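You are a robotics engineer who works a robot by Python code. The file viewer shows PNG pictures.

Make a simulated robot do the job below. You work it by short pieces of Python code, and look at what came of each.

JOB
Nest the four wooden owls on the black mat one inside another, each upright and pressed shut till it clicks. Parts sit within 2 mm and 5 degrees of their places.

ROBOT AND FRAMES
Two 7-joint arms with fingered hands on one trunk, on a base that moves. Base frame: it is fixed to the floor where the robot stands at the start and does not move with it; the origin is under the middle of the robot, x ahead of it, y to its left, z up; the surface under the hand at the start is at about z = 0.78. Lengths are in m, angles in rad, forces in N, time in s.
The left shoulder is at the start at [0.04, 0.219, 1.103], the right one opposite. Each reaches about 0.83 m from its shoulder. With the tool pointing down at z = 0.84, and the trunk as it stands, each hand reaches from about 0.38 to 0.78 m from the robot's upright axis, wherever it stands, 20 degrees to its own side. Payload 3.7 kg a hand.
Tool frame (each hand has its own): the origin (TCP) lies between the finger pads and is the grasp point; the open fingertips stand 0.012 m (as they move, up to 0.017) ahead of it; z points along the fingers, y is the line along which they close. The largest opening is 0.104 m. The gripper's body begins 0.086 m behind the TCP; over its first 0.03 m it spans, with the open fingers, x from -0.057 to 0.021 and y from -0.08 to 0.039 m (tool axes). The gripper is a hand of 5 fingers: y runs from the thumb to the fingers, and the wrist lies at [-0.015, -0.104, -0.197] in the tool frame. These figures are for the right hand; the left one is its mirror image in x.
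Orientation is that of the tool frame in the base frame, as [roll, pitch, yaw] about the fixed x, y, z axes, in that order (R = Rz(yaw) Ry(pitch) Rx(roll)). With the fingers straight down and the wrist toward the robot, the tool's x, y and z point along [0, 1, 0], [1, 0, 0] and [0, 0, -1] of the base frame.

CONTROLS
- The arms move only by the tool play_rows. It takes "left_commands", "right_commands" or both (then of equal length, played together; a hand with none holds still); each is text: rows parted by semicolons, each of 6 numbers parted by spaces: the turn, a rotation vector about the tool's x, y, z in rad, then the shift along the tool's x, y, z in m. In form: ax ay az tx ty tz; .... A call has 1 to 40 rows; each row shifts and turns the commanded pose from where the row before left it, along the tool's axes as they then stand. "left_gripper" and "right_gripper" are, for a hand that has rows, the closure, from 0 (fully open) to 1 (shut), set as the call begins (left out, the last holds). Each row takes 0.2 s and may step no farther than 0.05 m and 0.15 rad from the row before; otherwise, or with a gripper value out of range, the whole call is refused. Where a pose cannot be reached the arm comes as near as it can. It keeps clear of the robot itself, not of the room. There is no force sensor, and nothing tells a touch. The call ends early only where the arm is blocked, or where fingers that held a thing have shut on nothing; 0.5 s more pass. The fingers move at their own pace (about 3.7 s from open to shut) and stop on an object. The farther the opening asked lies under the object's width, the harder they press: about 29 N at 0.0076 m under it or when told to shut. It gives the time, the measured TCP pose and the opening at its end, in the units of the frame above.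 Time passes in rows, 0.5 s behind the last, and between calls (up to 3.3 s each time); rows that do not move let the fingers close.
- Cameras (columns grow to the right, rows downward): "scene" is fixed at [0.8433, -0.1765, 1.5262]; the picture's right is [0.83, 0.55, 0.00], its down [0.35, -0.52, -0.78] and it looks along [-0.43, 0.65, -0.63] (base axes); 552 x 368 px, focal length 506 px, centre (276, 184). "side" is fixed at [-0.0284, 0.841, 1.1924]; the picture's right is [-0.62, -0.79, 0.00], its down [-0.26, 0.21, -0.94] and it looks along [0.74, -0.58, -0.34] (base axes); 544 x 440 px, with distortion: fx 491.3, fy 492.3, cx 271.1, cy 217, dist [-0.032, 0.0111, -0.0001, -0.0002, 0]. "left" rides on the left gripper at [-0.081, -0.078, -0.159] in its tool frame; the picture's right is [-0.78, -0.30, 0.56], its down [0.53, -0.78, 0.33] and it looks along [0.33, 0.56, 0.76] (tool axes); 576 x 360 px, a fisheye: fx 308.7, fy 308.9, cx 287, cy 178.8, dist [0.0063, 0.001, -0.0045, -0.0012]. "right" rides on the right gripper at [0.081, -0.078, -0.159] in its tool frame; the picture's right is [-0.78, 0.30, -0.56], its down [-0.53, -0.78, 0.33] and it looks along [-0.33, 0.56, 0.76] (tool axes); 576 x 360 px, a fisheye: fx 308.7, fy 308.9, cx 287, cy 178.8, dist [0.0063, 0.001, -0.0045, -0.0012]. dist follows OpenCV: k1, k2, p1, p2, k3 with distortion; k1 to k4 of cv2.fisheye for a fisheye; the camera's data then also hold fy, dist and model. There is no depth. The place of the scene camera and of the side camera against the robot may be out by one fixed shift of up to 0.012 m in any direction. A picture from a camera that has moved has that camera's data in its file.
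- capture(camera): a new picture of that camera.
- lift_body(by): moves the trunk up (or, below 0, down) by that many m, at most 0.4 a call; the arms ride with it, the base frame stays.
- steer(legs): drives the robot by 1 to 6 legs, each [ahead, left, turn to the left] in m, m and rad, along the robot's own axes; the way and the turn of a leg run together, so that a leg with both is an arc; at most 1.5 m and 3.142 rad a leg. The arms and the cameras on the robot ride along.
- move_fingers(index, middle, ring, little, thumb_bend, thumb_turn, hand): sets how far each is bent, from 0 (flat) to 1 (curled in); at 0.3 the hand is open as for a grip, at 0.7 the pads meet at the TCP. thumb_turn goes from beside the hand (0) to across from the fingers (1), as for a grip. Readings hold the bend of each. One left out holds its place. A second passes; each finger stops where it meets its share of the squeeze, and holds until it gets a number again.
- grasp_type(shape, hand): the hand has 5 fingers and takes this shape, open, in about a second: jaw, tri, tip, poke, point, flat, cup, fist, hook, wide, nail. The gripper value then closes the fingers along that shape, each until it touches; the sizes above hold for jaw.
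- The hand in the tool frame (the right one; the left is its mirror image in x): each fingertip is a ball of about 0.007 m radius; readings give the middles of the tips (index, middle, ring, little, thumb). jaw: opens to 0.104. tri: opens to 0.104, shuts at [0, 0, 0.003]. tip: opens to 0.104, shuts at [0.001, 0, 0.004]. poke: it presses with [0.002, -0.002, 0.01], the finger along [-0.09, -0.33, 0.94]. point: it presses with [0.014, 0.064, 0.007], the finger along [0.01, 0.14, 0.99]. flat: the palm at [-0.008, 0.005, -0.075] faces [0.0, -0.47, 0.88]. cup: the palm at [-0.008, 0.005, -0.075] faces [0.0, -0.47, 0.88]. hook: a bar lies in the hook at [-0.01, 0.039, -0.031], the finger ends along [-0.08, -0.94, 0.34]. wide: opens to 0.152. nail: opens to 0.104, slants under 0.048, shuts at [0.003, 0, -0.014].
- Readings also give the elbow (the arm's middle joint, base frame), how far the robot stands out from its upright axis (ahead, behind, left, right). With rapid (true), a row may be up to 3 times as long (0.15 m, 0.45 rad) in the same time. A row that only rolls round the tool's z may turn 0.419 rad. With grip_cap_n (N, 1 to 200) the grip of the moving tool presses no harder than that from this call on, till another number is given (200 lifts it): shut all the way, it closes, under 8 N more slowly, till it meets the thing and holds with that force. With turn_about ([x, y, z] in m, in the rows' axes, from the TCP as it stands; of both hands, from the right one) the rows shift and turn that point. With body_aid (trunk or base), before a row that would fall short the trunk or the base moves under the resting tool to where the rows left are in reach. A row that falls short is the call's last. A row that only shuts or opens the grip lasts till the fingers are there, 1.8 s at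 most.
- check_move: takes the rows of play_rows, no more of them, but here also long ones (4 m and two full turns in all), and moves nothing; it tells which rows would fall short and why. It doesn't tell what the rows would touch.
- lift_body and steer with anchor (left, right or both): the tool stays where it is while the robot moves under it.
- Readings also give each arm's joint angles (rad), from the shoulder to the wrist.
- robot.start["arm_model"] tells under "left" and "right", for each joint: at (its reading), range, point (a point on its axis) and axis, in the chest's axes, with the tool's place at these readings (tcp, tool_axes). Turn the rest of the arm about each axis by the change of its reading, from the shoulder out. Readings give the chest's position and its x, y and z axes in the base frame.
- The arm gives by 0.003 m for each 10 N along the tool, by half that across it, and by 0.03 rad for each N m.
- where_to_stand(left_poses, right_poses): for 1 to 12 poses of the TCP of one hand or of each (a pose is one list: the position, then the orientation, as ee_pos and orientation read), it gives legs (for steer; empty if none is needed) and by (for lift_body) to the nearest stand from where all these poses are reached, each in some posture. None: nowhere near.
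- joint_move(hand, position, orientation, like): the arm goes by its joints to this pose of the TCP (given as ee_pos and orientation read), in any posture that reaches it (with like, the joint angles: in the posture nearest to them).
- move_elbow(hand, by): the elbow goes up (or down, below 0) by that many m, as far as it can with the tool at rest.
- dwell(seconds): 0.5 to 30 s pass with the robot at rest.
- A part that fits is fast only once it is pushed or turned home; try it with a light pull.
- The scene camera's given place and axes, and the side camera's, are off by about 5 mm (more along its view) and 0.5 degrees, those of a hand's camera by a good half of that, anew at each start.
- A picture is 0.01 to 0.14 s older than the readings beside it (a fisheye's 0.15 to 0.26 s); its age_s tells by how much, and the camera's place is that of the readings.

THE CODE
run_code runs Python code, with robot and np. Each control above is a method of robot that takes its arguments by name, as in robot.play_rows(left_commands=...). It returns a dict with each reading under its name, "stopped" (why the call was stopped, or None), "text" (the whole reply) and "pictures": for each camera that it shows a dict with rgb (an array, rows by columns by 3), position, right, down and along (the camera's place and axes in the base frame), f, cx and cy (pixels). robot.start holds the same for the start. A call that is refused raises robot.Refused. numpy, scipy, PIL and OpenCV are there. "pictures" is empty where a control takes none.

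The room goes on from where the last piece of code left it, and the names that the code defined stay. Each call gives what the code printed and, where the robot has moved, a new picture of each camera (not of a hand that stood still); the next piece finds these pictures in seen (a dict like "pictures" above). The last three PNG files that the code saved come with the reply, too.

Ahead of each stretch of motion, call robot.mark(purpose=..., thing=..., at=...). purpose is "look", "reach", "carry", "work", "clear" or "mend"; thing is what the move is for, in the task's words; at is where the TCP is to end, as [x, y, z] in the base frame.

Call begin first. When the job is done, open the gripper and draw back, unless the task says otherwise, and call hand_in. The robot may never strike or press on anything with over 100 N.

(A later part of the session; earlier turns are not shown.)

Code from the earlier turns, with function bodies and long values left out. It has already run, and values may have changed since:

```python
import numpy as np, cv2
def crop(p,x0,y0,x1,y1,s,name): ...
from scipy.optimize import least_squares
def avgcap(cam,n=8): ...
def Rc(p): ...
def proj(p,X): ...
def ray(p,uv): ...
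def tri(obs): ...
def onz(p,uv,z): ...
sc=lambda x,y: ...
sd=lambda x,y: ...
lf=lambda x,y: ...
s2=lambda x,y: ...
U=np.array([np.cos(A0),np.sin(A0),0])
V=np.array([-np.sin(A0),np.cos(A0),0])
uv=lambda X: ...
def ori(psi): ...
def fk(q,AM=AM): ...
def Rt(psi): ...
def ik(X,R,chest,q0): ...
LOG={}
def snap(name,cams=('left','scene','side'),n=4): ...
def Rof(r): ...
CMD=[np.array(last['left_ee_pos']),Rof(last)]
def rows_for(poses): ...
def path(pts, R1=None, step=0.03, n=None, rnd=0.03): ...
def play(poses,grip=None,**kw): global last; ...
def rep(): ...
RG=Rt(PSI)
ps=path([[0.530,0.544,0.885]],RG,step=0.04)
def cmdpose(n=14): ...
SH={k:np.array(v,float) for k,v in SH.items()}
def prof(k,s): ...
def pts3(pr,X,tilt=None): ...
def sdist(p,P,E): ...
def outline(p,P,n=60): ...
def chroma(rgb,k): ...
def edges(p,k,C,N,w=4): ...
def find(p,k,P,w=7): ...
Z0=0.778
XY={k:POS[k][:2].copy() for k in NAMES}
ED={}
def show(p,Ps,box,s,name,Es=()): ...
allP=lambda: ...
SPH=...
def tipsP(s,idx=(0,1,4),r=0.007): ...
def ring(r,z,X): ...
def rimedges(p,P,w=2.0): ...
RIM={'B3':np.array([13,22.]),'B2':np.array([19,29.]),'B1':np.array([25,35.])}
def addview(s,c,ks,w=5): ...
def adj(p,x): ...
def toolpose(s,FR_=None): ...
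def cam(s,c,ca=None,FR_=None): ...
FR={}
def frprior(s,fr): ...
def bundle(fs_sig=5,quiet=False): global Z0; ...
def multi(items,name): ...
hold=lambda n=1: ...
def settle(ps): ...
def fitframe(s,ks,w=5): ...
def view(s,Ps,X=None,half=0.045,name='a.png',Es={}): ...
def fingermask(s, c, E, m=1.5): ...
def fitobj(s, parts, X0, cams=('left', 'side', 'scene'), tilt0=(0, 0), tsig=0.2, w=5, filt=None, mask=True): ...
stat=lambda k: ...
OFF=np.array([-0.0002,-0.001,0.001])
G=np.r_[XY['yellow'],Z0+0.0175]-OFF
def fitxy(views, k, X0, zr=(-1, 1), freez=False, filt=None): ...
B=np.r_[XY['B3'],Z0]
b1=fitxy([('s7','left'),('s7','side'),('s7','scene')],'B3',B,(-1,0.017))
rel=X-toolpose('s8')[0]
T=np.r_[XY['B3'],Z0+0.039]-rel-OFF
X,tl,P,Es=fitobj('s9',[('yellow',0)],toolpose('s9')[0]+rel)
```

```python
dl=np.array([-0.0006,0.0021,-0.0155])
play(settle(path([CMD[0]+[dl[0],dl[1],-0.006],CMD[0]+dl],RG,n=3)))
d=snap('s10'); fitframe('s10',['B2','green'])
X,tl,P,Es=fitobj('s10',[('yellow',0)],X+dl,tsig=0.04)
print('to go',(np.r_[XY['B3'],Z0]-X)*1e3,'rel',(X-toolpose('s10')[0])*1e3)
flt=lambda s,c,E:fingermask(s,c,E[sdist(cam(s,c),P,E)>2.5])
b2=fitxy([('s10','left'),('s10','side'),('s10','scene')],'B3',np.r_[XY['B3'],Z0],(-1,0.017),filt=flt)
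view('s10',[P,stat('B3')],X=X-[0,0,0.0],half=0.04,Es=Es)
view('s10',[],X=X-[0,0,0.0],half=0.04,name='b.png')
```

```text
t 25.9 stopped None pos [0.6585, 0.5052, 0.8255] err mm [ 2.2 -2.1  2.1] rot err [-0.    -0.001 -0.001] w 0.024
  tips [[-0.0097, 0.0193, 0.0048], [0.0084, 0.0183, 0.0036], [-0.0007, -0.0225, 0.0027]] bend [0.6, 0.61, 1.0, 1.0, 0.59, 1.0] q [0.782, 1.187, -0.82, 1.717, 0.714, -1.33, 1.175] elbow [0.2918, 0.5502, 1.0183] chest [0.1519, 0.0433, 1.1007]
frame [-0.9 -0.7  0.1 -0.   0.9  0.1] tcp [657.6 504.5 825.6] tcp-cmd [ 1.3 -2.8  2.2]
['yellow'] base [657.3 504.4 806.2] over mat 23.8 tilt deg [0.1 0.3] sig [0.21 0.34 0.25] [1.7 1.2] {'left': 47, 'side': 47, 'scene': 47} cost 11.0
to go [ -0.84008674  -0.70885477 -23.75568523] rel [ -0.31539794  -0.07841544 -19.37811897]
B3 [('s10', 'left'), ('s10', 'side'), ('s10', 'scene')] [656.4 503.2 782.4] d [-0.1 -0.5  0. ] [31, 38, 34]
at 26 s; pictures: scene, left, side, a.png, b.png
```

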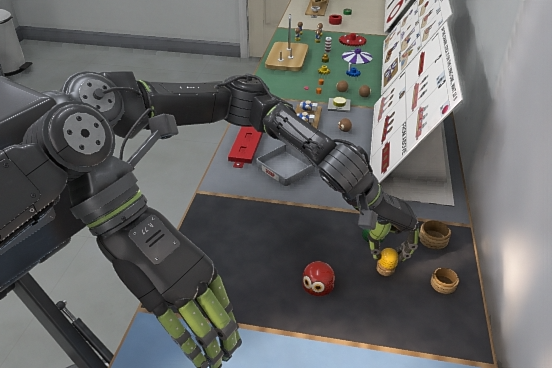

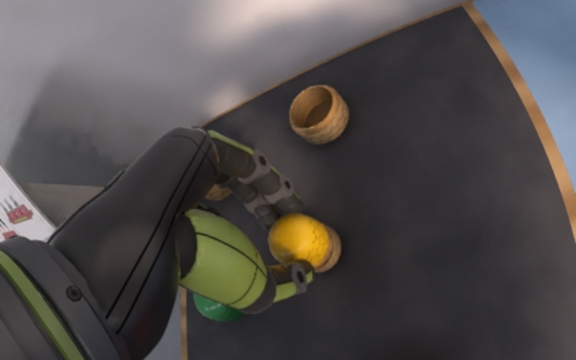

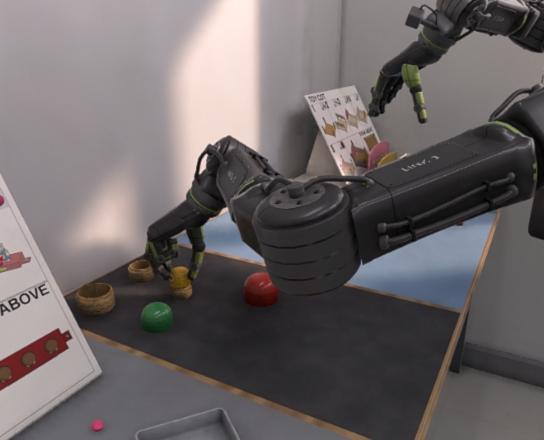

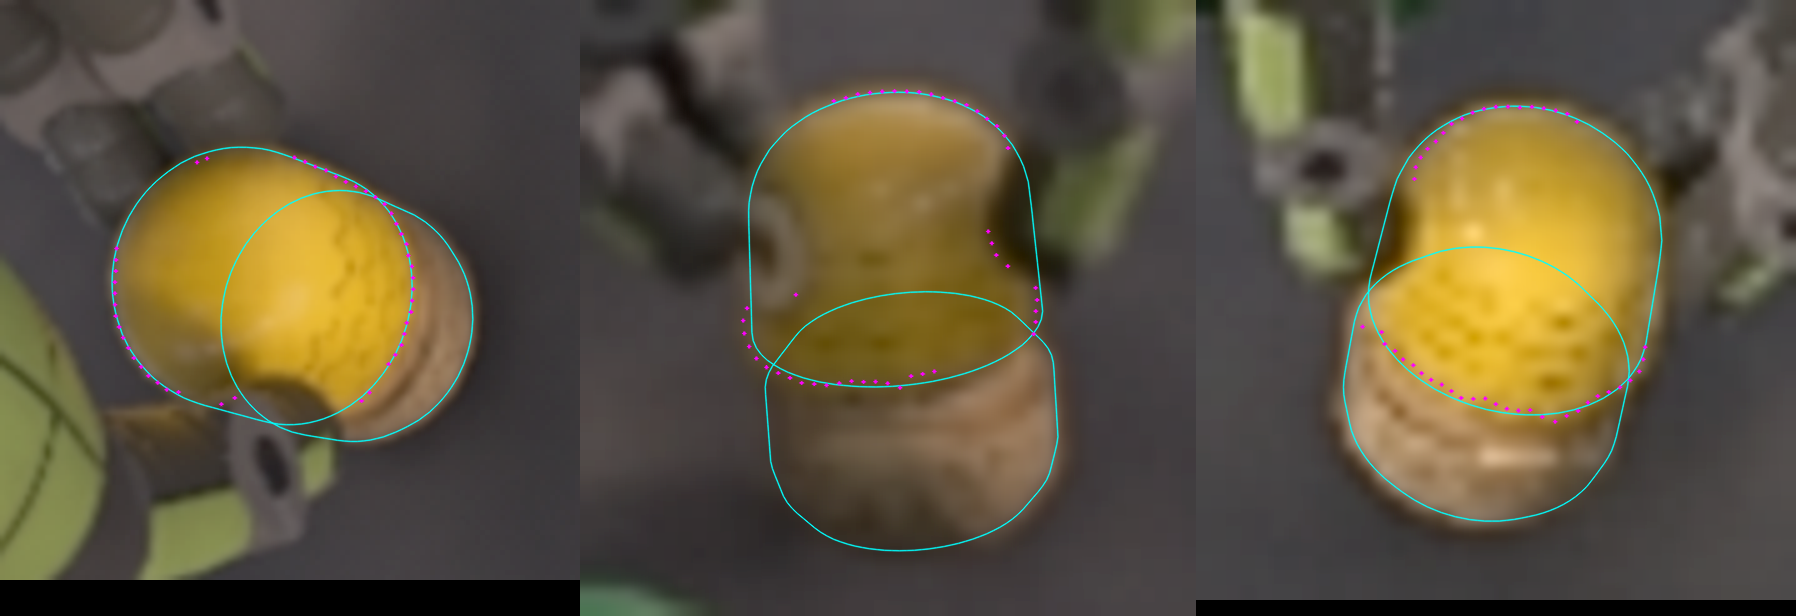

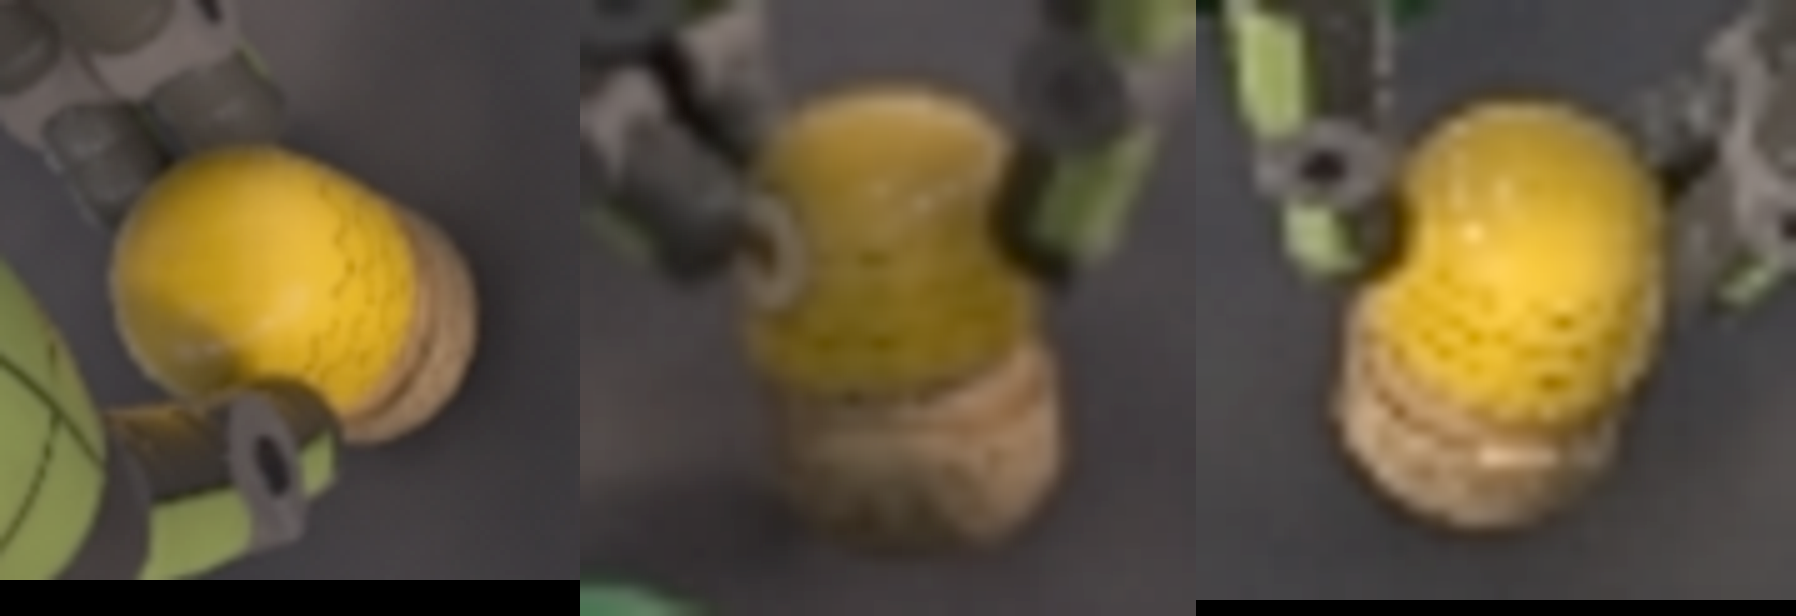

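```python
c0=CMD[0]+[-0.0008,-0.0009,0]
robot.mark(purpose="work",thing="yellow owl's top",at=[float(c0[0]),float(c0[1]),float(c0[2]-0.008)])
play(settle([(c0+[0,0,-z*1e-3],RG) for z in (1.5,4,6,8,10,11.5)]))
d=snap('s11'); fitframe('s11',['B2','green'])
X,tl,P,Es=fitobj('s11',[('yellow',0)],toolpose('s11')[0]+rel,tsig=0.04)
print('to go',(np.r_[XY['B3'],Z0]-X)*1e3,'rel',(X-toolpose('s11')[0])*1e3)
b2=fitxy([('s11','left'),('s11','side'),('s11','scene')],'B3',np.r_[XY['B3'],Z0],(-1,0.017),filt=flt)
view('s11',[P,stat('B3')],X=X,half=0.04,Es=Es)
view('s11',[],X=X,half=0.04,name='b.png')
```

```text
t 27.6 stopped None pos [0.6558, 0.5048, 0.8157] err mm [ 0.3 -1.6  3.8] rot err [-0.001 -0.005  0.001] w 0.0247
  tips [[-0.0097, 0.0193, 0.0048], [0.0075, 0.0184, 0.0039], [0.0021, -0.0219, 0.0027]] bend [0.61, 0.61, 1.0, 1.0, 0.59, 1.0] q [0.759, 1.185, -0.824, 1.716, 0.698, -1.309, 1.19] elbow [0.2907, 0.5486, 1.0142] chest [0.1517, 0.0425, 1.1021]
frame [ 0.5 -0.1  0.7  0.4  0.3 -0.5] tcp [656.3 504.7 816.4] tcp-cmd [ 0.8 -1.8  4.5]
['yellow'] base [655.6 504.5 798.1] over mat 15.6 tilt deg [-0.2  1.4] sig [0.22 0.33 0.24] [1.7 1.2] {'left': 48, 'side': 45, 'scene': 48} cost 9.6
to go [  0.8552873   -0.79595315 -15.6386755 ] rel [ -0.68551639  -0.17399665 -18.34800424]
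B3 [('s11', 'left'), ('s11', 'side'), ('s11', 'scene')] [655.6 503.9 782.4] d [-0.9  0.2  0. ] [23, 25, 11]
at 28 s; pictures: scene, left, side, a.png, b.png
```

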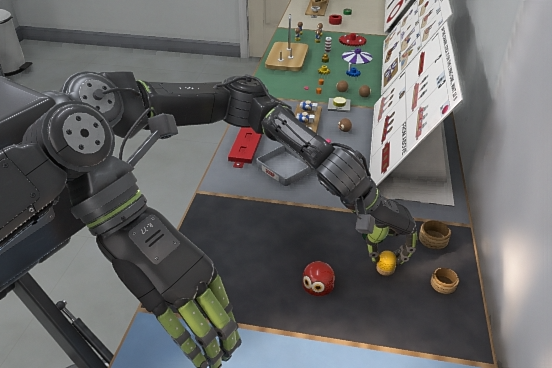

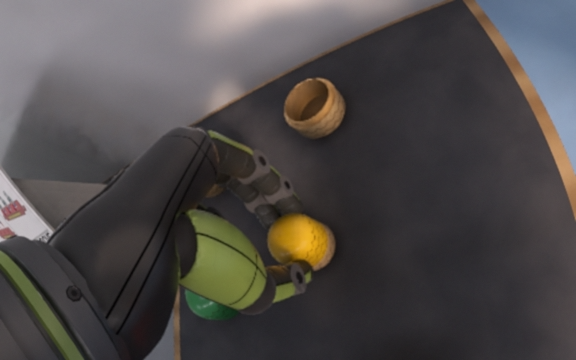

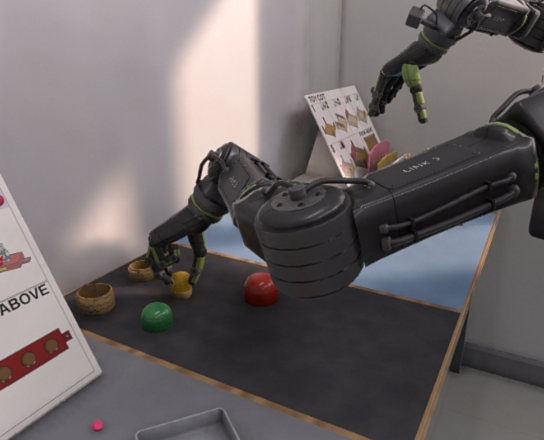

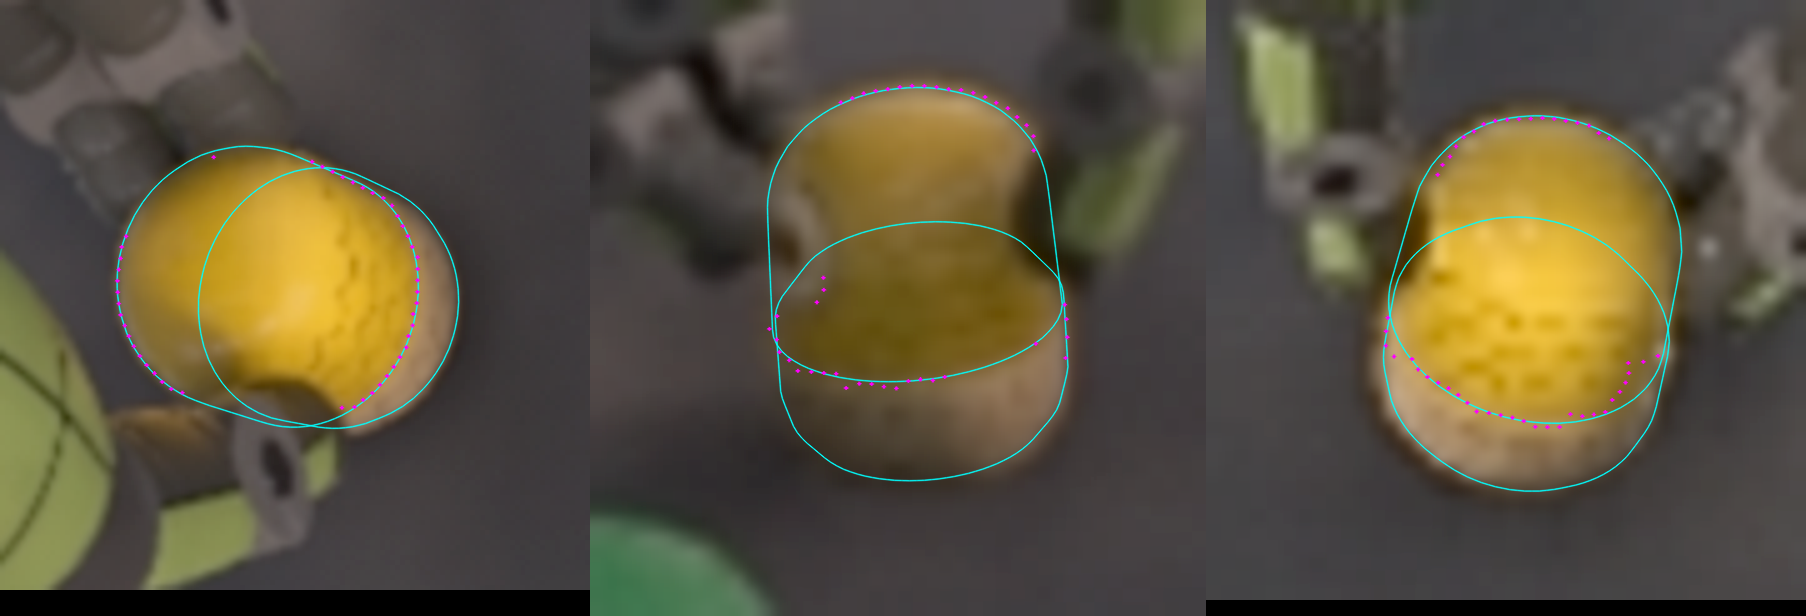

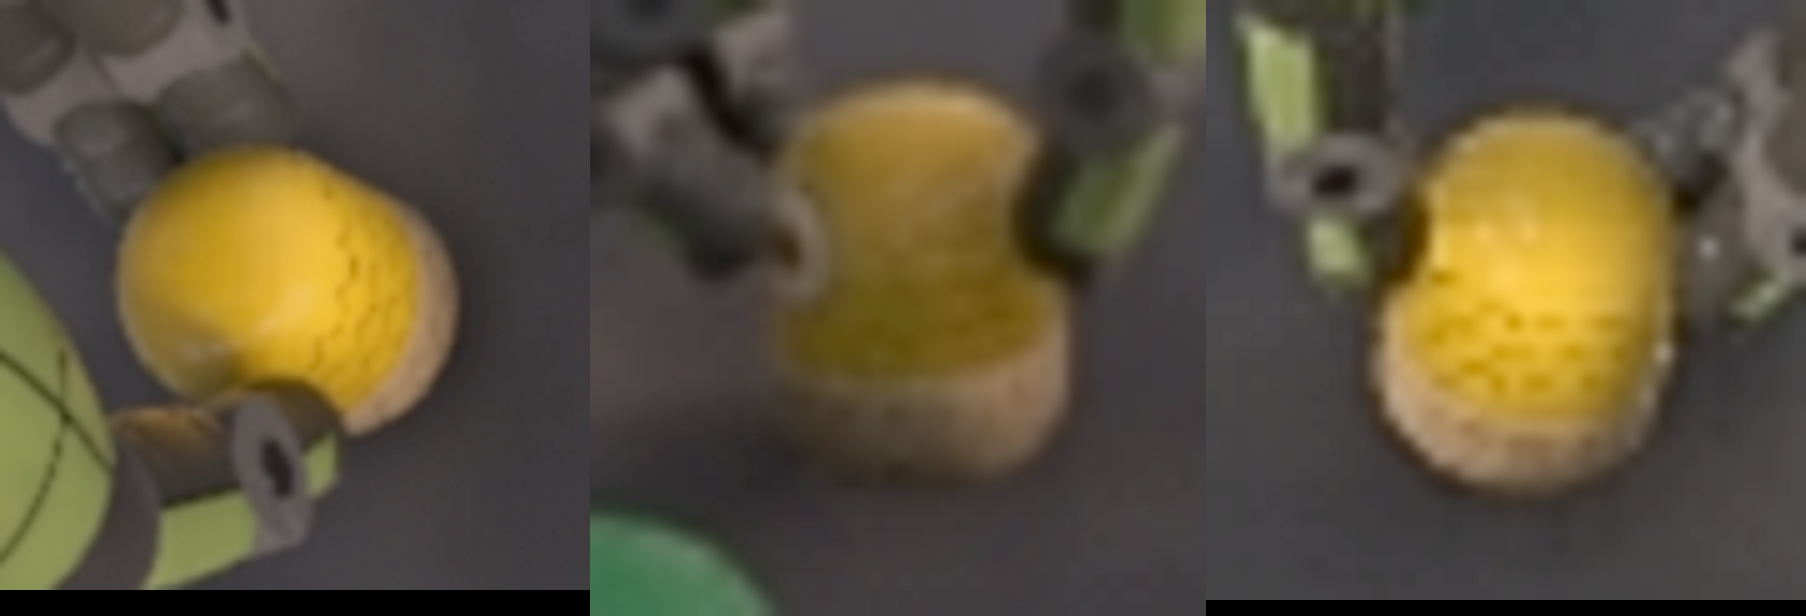

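```python
play([(CMD[0]+[0,0,-z*1e-3],RG) for z in (1.5,3)])
d=snap('s12'); fitframe('s12',['B2','green'])
X,tl,P,Es=fitobj('s12',[('yellow',0)],X,tsig=0.04)
play(settle([(CMD[0]+[0,0,z*1e-3],RG) for z in (5,10,16)]))
d=snap('s13'); fitframe('s13',['B2','green'])
X,tl,P,Es=fitobj('s13',[('yellow',0)],toolpose('s13')[0]+rel,tsig=0.04)
b2=fitxy([('s13','left'),('s13','side'),('s13','scene')],'B3',X-[0,0,0.0156],(-1,0.017),True,filt=flt)
view('s13',[P,pts3(prof('B3',SH['B3']),X-[0,0,0.0156])],X=X,half=0.04,Es=Es)
view('s13',[],X=X,half=0.04,name='b.png')
```

```text
t 28.2 stopped None pos [0.6563, 0.5052, 0.8153] err mm [ 0.8 -1.2  6.4] rot err [-0.    -0.009 -0.001] w 0.0246
  tips [[-0.0097, 0.0193, 0.0048], [0.0075, 0.0184, 0.0039], [0.0005, -0.0229, 0.003]] bend [0.61, 0.61, 1.0, 1.0, 0.59, 1.0] q [0.757, 1.183, -0.824, 1.71, 0.696, -1.304, 1.189] elbow [0.2884, 0.5471, 1.0156] chest [0.1516, 0.0426, 1.1027]
frame [ 0.1 -0.2  0.7  0.4  0.6 -0.3] tcp [656.4 505.  816. ] tcp-cmd [ 1.  -1.5  7.1]
['yellow'] base [655.8 504.6 797.9] over mat 15.5 tilt deg [-0.1  0.9] sig [0.25 0.33 0.24] [1.6 1.3] {'left': 49, 'side': 46, 'scene': 49} cost 9.7
t 29.3 stopped None pos [0.6572, 0.5043, 0.8257] err mm [ 1.7 -2.1  0.8] rot err [-0.003 -0.    -0.001] w 0.0248
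  tips [[-0.0097, 0.0193, 0.0048], [0.0093, 0.0179, 0.0047], [0.0002, -0.0226, 0.0028]] bend [0.61, 0.62, 1.0, 1.0, 0.59, 1.0] q [0.775, 1.189, -0.813, 1.723, 0.714, -1.333, 1.176] elbow [0.288, 0.5485, 1.018] chest [0.1515, 0.0426, 1.1012]
frame [-0.3  0.3 -0.2  0.2  0.5  0. ] tcp [656.9 504.6 825.5] tcp-cmd [ 1.4 -1.8  0.6]
['yellow'] base [656.2 504.1 806.5] over mat 24.1 tilt deg [-0.6  0.9] sig [0.26 0.32 0.24] [1.6 1.3] {'left': 45, 'side': 42, 'scene': 48} cost 7.1
B3 [('s13', 'left'), ('s13', 'side'), ('s13', 'scene')] [656.  503.7 790.6] d [-0.2 -0.4 -0.4] [23, 35, 19]
at 29 s; pictures: scene, left, side, a.png, b.png
```

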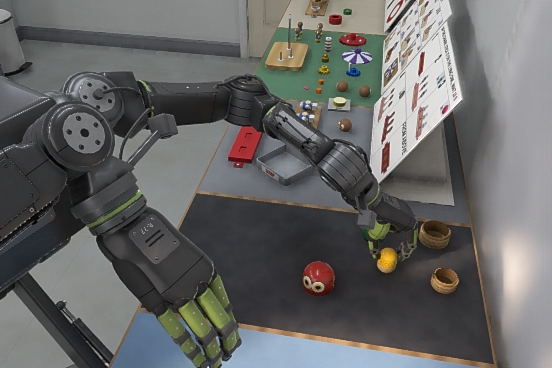

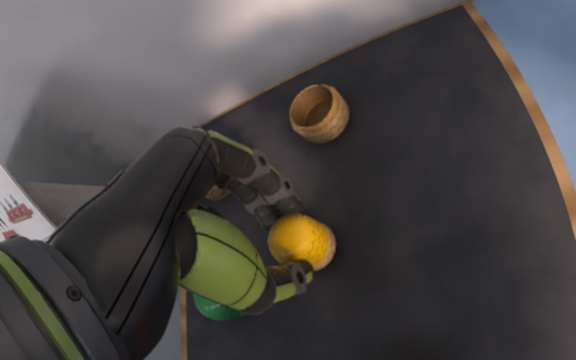

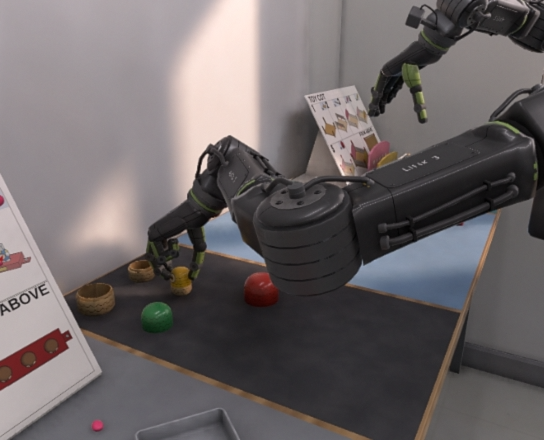

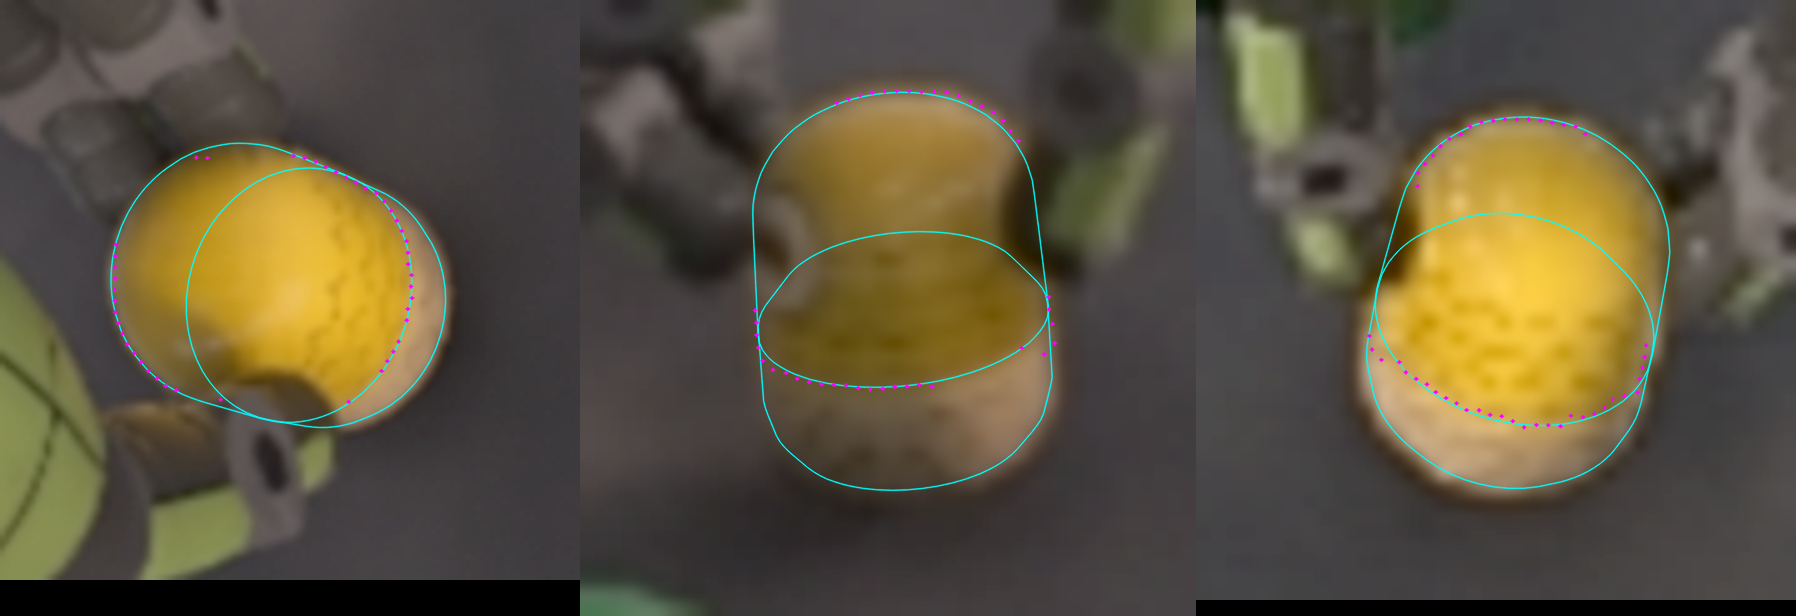

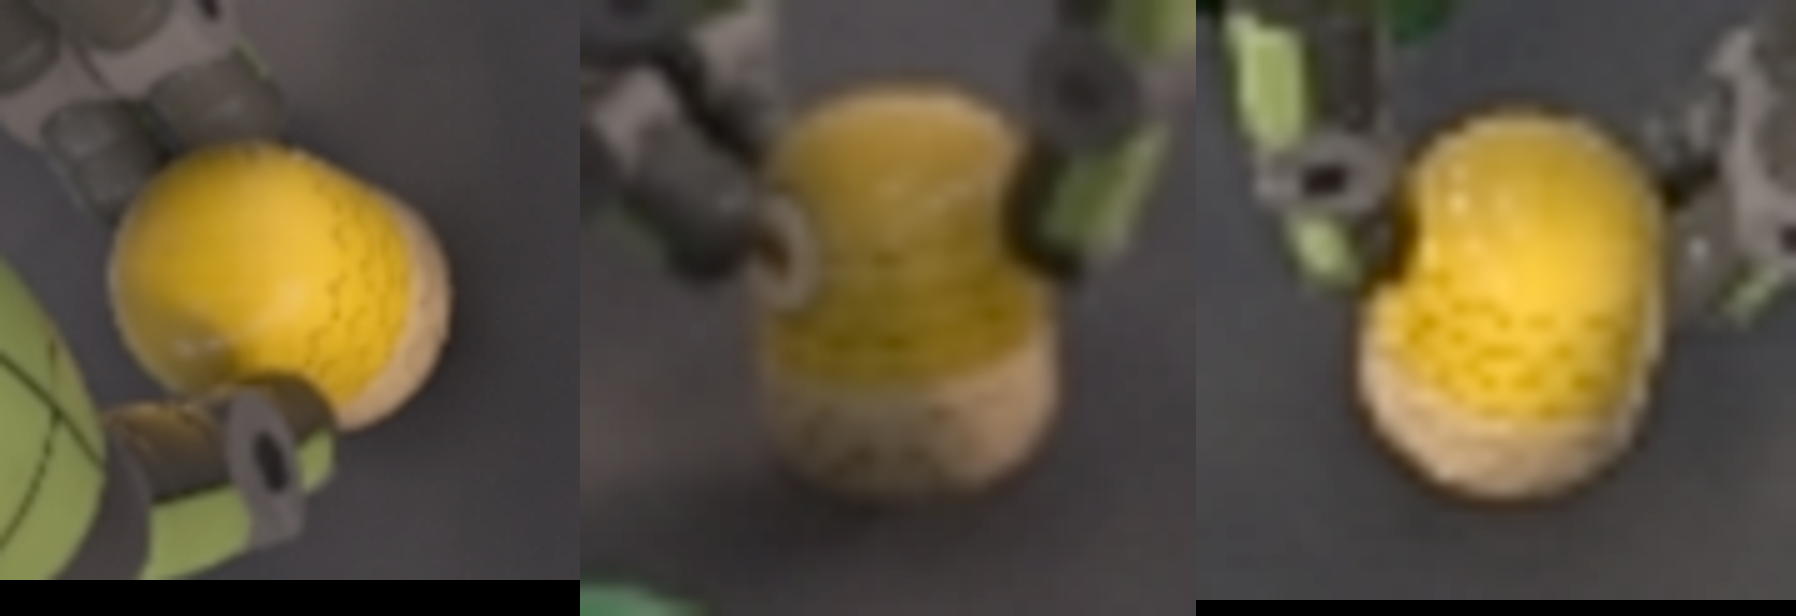

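```python
p=cam('s13','left')
edge=[uv(onz(p,q,Z0)) for q in [(230,106),(330,56),(460,8)]]; print(edge,uv(np.r_[XY['B2'],0]))
assert min(e[0] for e in edge)>0.98
HY=0.0157
rel=X-[0,0,HY]-toolpose('s13')[0]; OFF=np.array([0.001,-0.0018,0.0007])
T=np.r_[XY['B2'],Z0+0.033]-rel-OFF
robot.mark(purpose="carry",thing="shut yellow owl",at=[float(T[0]),float(T[1]),float(T[2]-0.029)])
ps=settle(path([[CMD[0][0],CMD[0][1],T[2]+0.012],T+[0,0,0.012],T],RG,step=0.025,rnd=0.02))
print(robot.check_move(left_commands=rows_for(ps))['text'][:60])
play(ps)
d=snap('s14')
def fitframe2(s,ks,occ,w=5):
    # as fitframe, leaving out what the held thing and the fingertips hide
    for k in list(ED):
        if k[:2]==(s,'left'): del ED[k]
    FR[s]=np.zeros(6); D={}
    for k in ks:
        E=find(cam(s,'left'),k,stat(k),w)
        if len(E): E=fingermask(s,'left',E[sdist(cam(s,'left'),occ,E)>4],3)
        if len(E)>8: D[k]=E
    def f(x):
        fr={s:x}; out=[frprior(s,fr)]
        for k,E in D.items():
            e=sdist(cam(s,'left',None,fr),stat(k),E)/.5; out.append(.5*np.sign(e)*np.sqrt(np.log1p(e*e)))
        return np.concatenate(out)
    FR[s]=least_squares(f,np.zeros(6),jac=lambda x:np.stack([(f(x+0.02*e)-f(x-0.02*e))/0.04 for e in np.eye(6)],1)).x
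    print('frame',FR[s].round(1),{k:len(E) for k,E in D.items()},'tcp',(toolpose(s)[0]*1e3).round(1),'tcp-cmd',((toolpose(s)[0]-LOG[s]['cmd'][0])*1e3).round(1))
def owl(parts,X): return np.vstack([pts3(prof(k,SH[k])+[0,dz],X) for k,dz in parts])
YO=[('B3',0),('yellow',HY)]
fitframe2('s14',['B2','B1','green'],owl(YO,toolpose('s14')[0]+rel))
X,tl,P,Es=fitobj('s14',[('yellow',HY)],toolpose('s14')[0]+rel,tsig=0.015)
print('to go',(np.r_[XY['B2'],Z0]-X)*1e3,'by rel',(np.r_[XY['B2'],Z0]-toolpose('s14')[0]-rel)*1e3)
rim=lambda k:ring(RIM[k][0]*1e-3,SH[k][1]*1e-3,np.r_[XY[k],Z0])
view('s14',[owl(YO,X),stat('B2'),rim('B2')],X=X+[0,0,0.005],half=0.055,Es=Es)
view('s14',[],X=X+[0,0,0.005],half=0.055,name='b.png')
```

```text
[array([0.982, 0.304, 0.782]), array([0.98 , 0.174, 0.782]), array([0.973, 0.039, 0.782])] [0.908 0.19  0.   ]
Traceback (most recent call last):
  File "code27", line 4, in <module>
    assert min(e[0] for e in edge)>0.98
           ^^^^^^^^^^^^^^^^^^^^^^^^^^^^
AssertionError
at 29 s; pictures: none, as the robot has not moved
```

```python
for s,xs in [('s2',range(280,420,25)),('s13',range(240,460,35))]:
    p=cam(s,'left'); im=p['rgb'].astype(float); out=[]
    for x in xs:
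        col=im[:,x].mean(1); 
        q=proj(p,np.array([0.98*U+v*V+[0,0,Z0] for v in np.linspace(0,0.42,100)])); y0=int(np.interp(x,q[::-1,0],q[::-1,1]))
        a=max(y0-6,0); seg=col[a:y0+9]; i=np.argmin(np.diff(seg)); out.append(uv(onz(p,(x,a+i+.5),Z0))[:2].tolist())
    print(s,out)
for s in ['s2','s13']:
    t,R=toolpose(s)
    Ps=[t+R@np.array([0.009,y,z])+0.0008*SPH for y in (0.04,0.05,0.06,0.07) for z in (-0.06,-0.04,-0.02)]
    Ps2=[t+R@np.array([-0.009,y,z])+0.0008*SPH for y in (0.04,0.05,0.06,0.07) for z in (-0.06,-0.04,-0.02)]
    it=[]
    for c,PP_ in (('side',Ps),('scene',Ps2)):
        q=proj(cam(s,c),t+R@np.array([0,0.03,-0.04]))[0].astype(int); it.append((cam(s,c),PP_,(q[0]-40,q[1]-40,q[0]+40,q[1]+40),9))
    multi(it,'a.png' if s=='s2' else 'b.png')
```

```text
s2 [[0.977, 0.352], [0.977, 0.311], [0.976, 0.272], [0.977, 0.235], [0.977, 0.198], [0.976, 0.163]]
s13 [[0.976, 0.288], [0.977, 0.24], [0.976, 0.197], [0.977, 0.158], [0.977, 0.121], [0.976, 0.085], [0.977, 0.048]]
at 29 s; pictures: a.png, b.png
```

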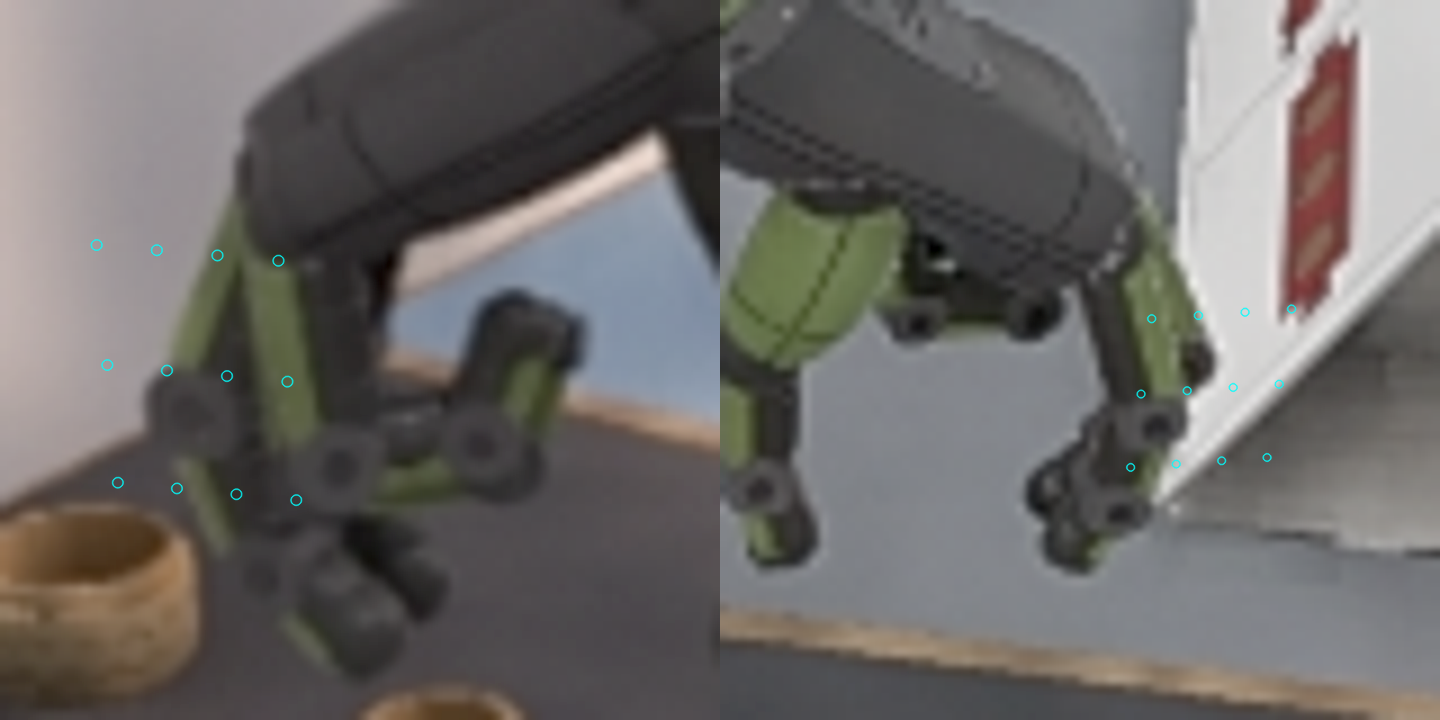

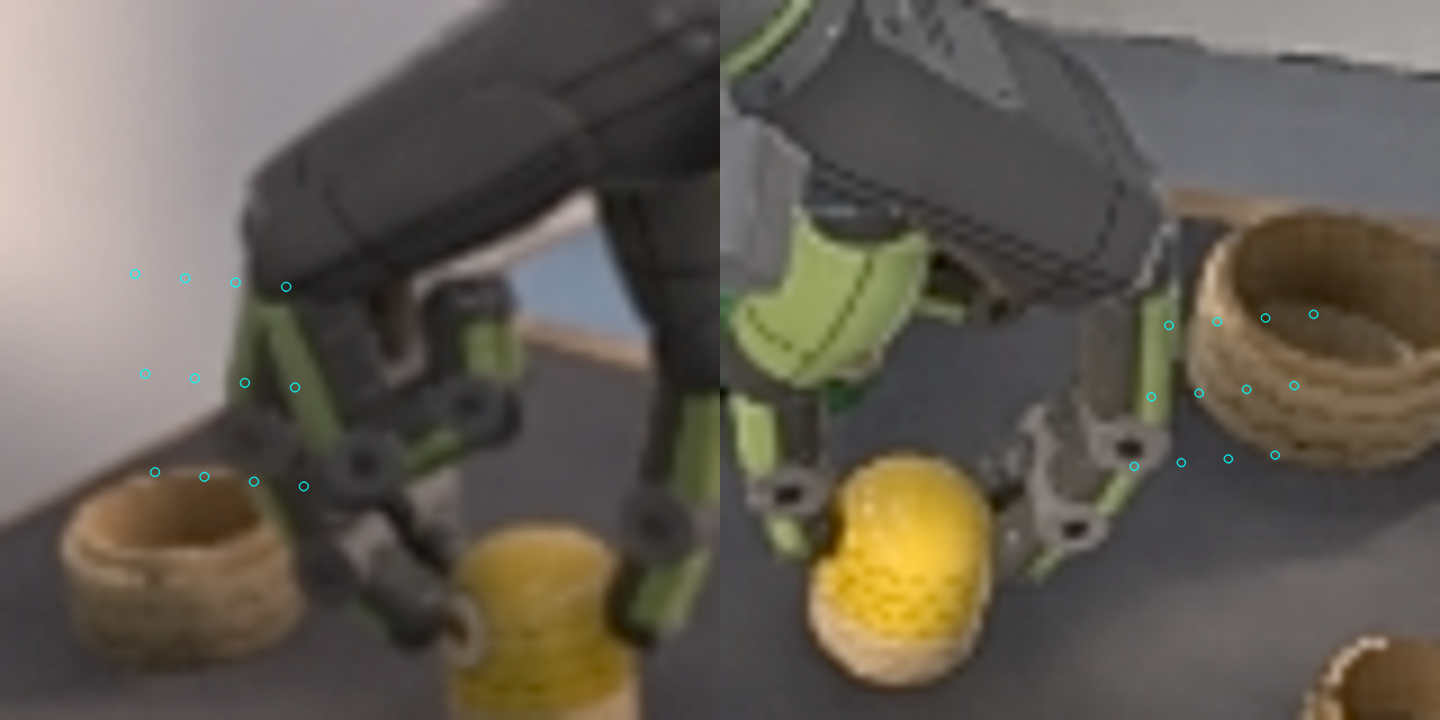

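```python
def fitframe2(s,ks,occ,w=5):
    # as fitframe, leaving out what the held thing and the fingertips hide
    FR[s]=np.zeros(6); D={}
    for k in ks:
        E=edges(cam(s,'left'),k,*outline(cam(s,'left'),stat(k)),4)
        if len(E): E=E[sdist(cam(s,'left'),occ,E)>4]
        if len(E): E=fingermask(s,'left',E,3)
        if len(E)>8: D[k]=E
    def f(x):
        fr={s:x}; out=[frprior(s,fr)]
        for k,E in D.items():
            e=sdist(cam(s,'left',None,fr),stat(k),E)/.5; out.append(.5*np.sign(e)*np.sqrt(np.log1p(e*e)))
        return np.concatenate(out)
    FR[s]=least_squares(f,np.zeros(6),jac=lambda x:np.stack([(f(x+0.02*e)-f(x-0.02*e))/0.04 for e in np.eye(6)],1)).x
    print('frame',FR[s].round(1),{k:len(E) for k,E in D.items()},'tcp',(toolpose(s)[0]*1e3).round(1),'tcp-cmd',((toolpose(s)[0]-LOG[s]['cmd'][0])*1e3).round(1))
def owl(parts,X): return np.vstack([pts3(prof(k,SH[k])+[0,dz],X) for k,dz in parts])
rim=lambda k:ring(RIM[k][0]*1e-3,SH[k][1]*1e-3,np.r_[XY[k],Z0])
HY=0.0157; YO=[('B3',0),('yellow',HY)]
rel=X-[0,0,HY]-toolpose('s13')[0]; OFF=np.array([0.001,-0.0018,0.0007])
T=np.r_[XY['B2'],Z0+0.032]-rel-OFF
robot.mark(purpose="carry",thing="shut yellow owl",at=[float(T[0]),float(T[1]),float(T[2]-0.028)])
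ps=settle(path([[CMD[0][0],CMD[0][1],T[2]+0.014],T+[0,0,0.014],T],RG,step=0.025,rnd=0.02))
tx=robot.check_move(left_commands=rows_for(ps))['text']; assert tx.startswith('every row'),tx
play(ps)
d=snap('s14')
fitframe2('s14',['B2','B1'],owl(YO,toolpose('s14')[0]+rel))
X,tl,P,Es=fitobj('s14',[('yellow',HY)],toolpose('s14')[0]+rel,tsig=0.015)
print('to go',(np.r_[XY['B2'],Z0]-X)*1e3,'by rel',(np.r_[XY['B2'],Z0]-toolpose('s14')[0]-rel)*1e3)
view('s14',[owl(YO,X),stat('B2'),rim('B2')],X=X+[0,0,0.005],half=0.055,Es=Es)
view('s14',[],X=X+[0,0,0.005],half=0.055,name='b.png')
```

```text
t 31.4 stopped None pos [0.7628, 0.5292, 0.8479] err mm [ 1.5 -2.4 -0.5] rot err [-0.003 -0.    -0.001] w 0.0248
  tips [[-0.0097, 0.0193, 0.0048], [0.0093, 0.0179, 0.0047], [0.0002, -0.0226, 0.0028]] bend [0.61, 0.62, 1.0, 1.0, 0.59, 1.0] q [1.045, 0.873, -0.812, 1.18, 0.651, -1.302, 0.859] elbow [0.3816, 0.4951, 1.005] chest [0.152, 0.0427, 1.1012]
frame [0.2 0.6 0.6 0.8 0.2 0.2] {'B2': 33, 'B1': 24} tcp [763.  529.8 848.5] tcp-cmd [ 1.8 -1.8  0.1]
['yellow'] base [762.6 529.8 813.4] over mat 31.0 tilt deg [ 0. -0.] sig [0.35 0.53 0.35] [0.8 0.7] {'left': 32, 'side': 37, 'scene': 34} cost 11.2
to go [ -1.05001612  -0.42182085 -30.95905087] by rel [-7.68072886e-01 -2.72388786e-02 -3.13599540e+01]
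at 31 s; pictures: scene, left, side, a.png, b.png
```

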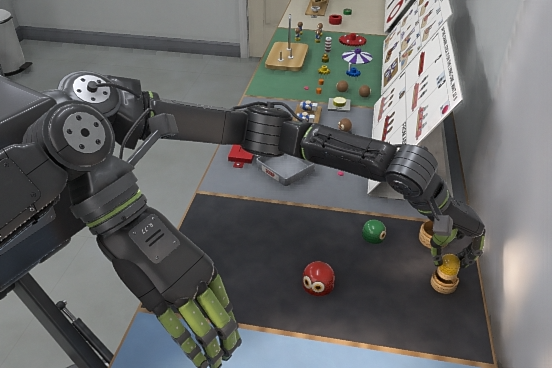

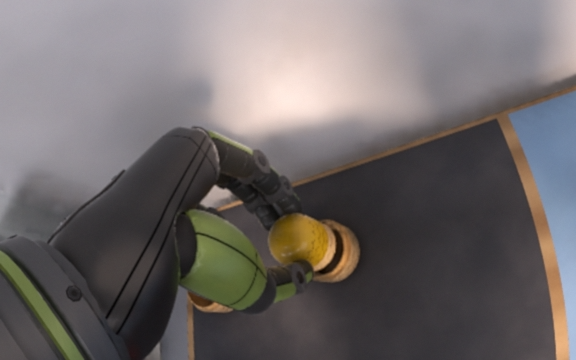

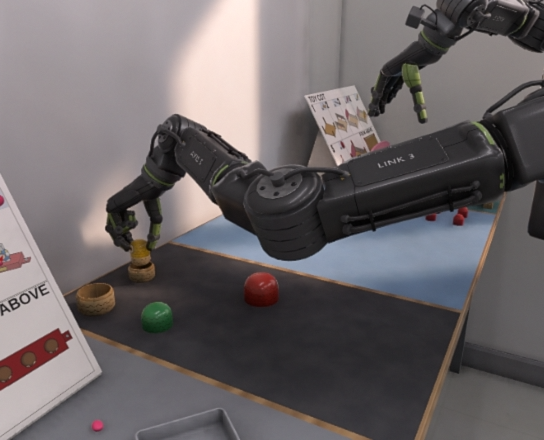

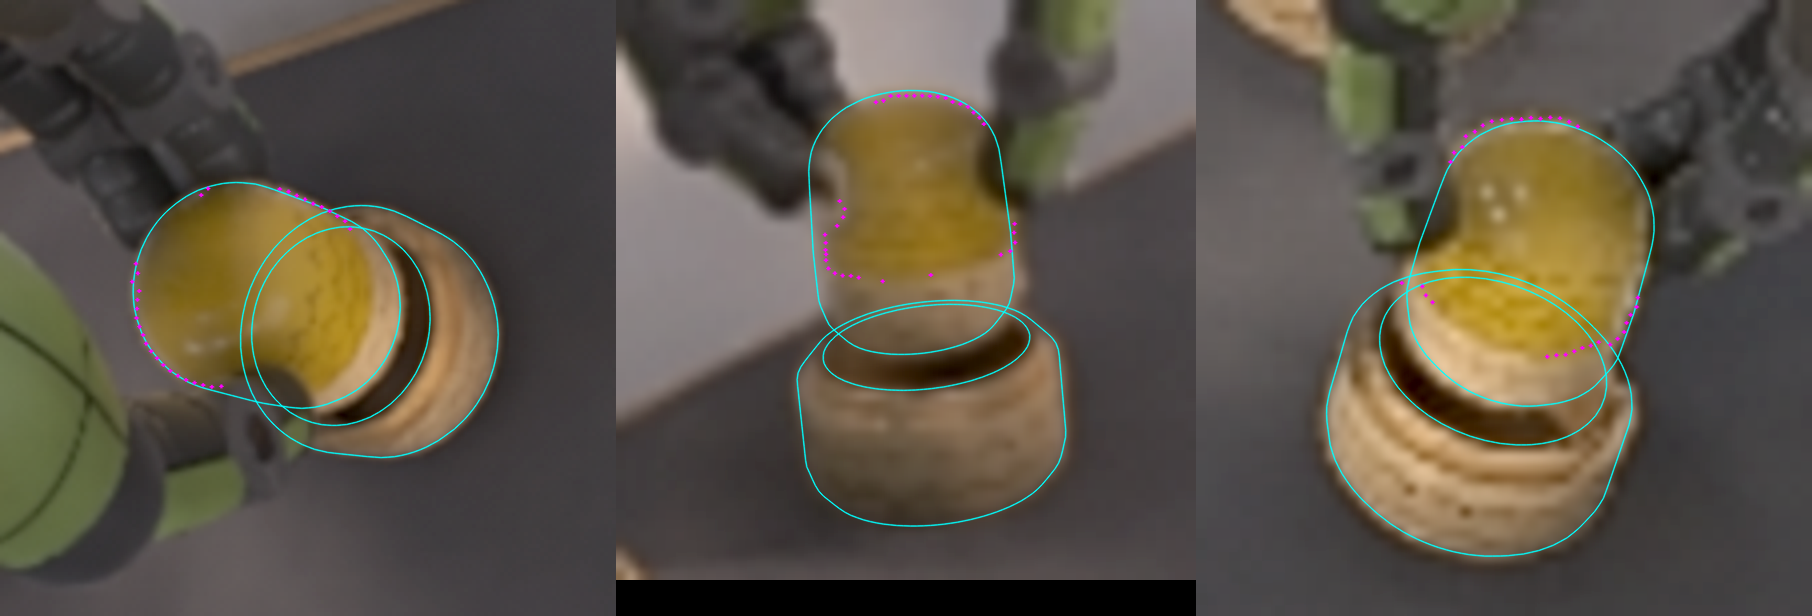

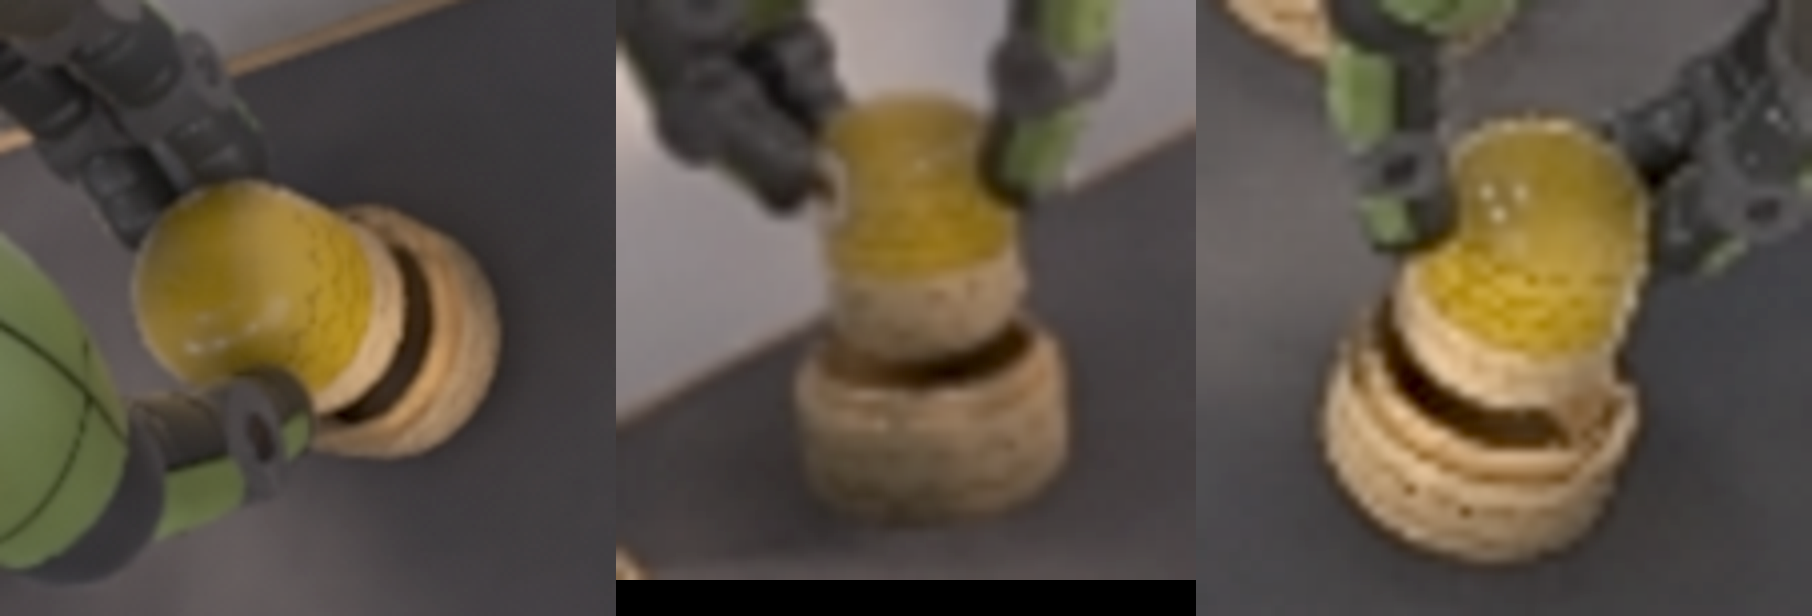

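```python
dl=np.array([-0.0003,0.0,-0.0278])
play(settle(path([CMD[0]+dl],RG,n=5)))
d=snap('s15')
fitframe2('s15',['B2','B1'],owl(YO,toolpose('s15')[0]+rel))
X=toolpose('s15')[0]+rel; print('by rel',(np.r_[XY['B2'],Z0]-X)*1e3)
view('s15',[owl(YO,X),stat('B2'),rim('B2')],X=X+[0,0,0.02],half=0.045)
view('s15',[],X=X+[0,0,0.02],half=0.045,name='b.png')
```

```text
t 32.7 stopped None pos [0.7618, 0.5307, 0.8215] err mm [ 0.8 -0.9  0.9] rot err [-0.003 -0.    -0.001] w 0.0248
  tips [[-0.0097, 0.0193, 0.0048], [0.0093, 0.0179, 0.0047], [0.0002, -0.0226, 0.0028]] bend [0.61, 0.62, 1.0, 1.0, 0.59, 1.0] q [0.998, 0.866, -0.813, 1.162, 0.635, -1.248, 0.876] elbow [0.3779, 0.4923, 0.9973] chest [0.1528, 0.0422, 1.1014]
frame [-0.8  1.   0.8  0.8  0.2  0.6] {'B2': 29, 'B1': 15} tcp [761.  531.7 822.3] tcp-cmd [-0.   0.1  1.7]
by rel [ 1.30608362 -1.92303924 -5.22664229]
at 33 s; pictures: scene, left, side, a.png, b.png
```

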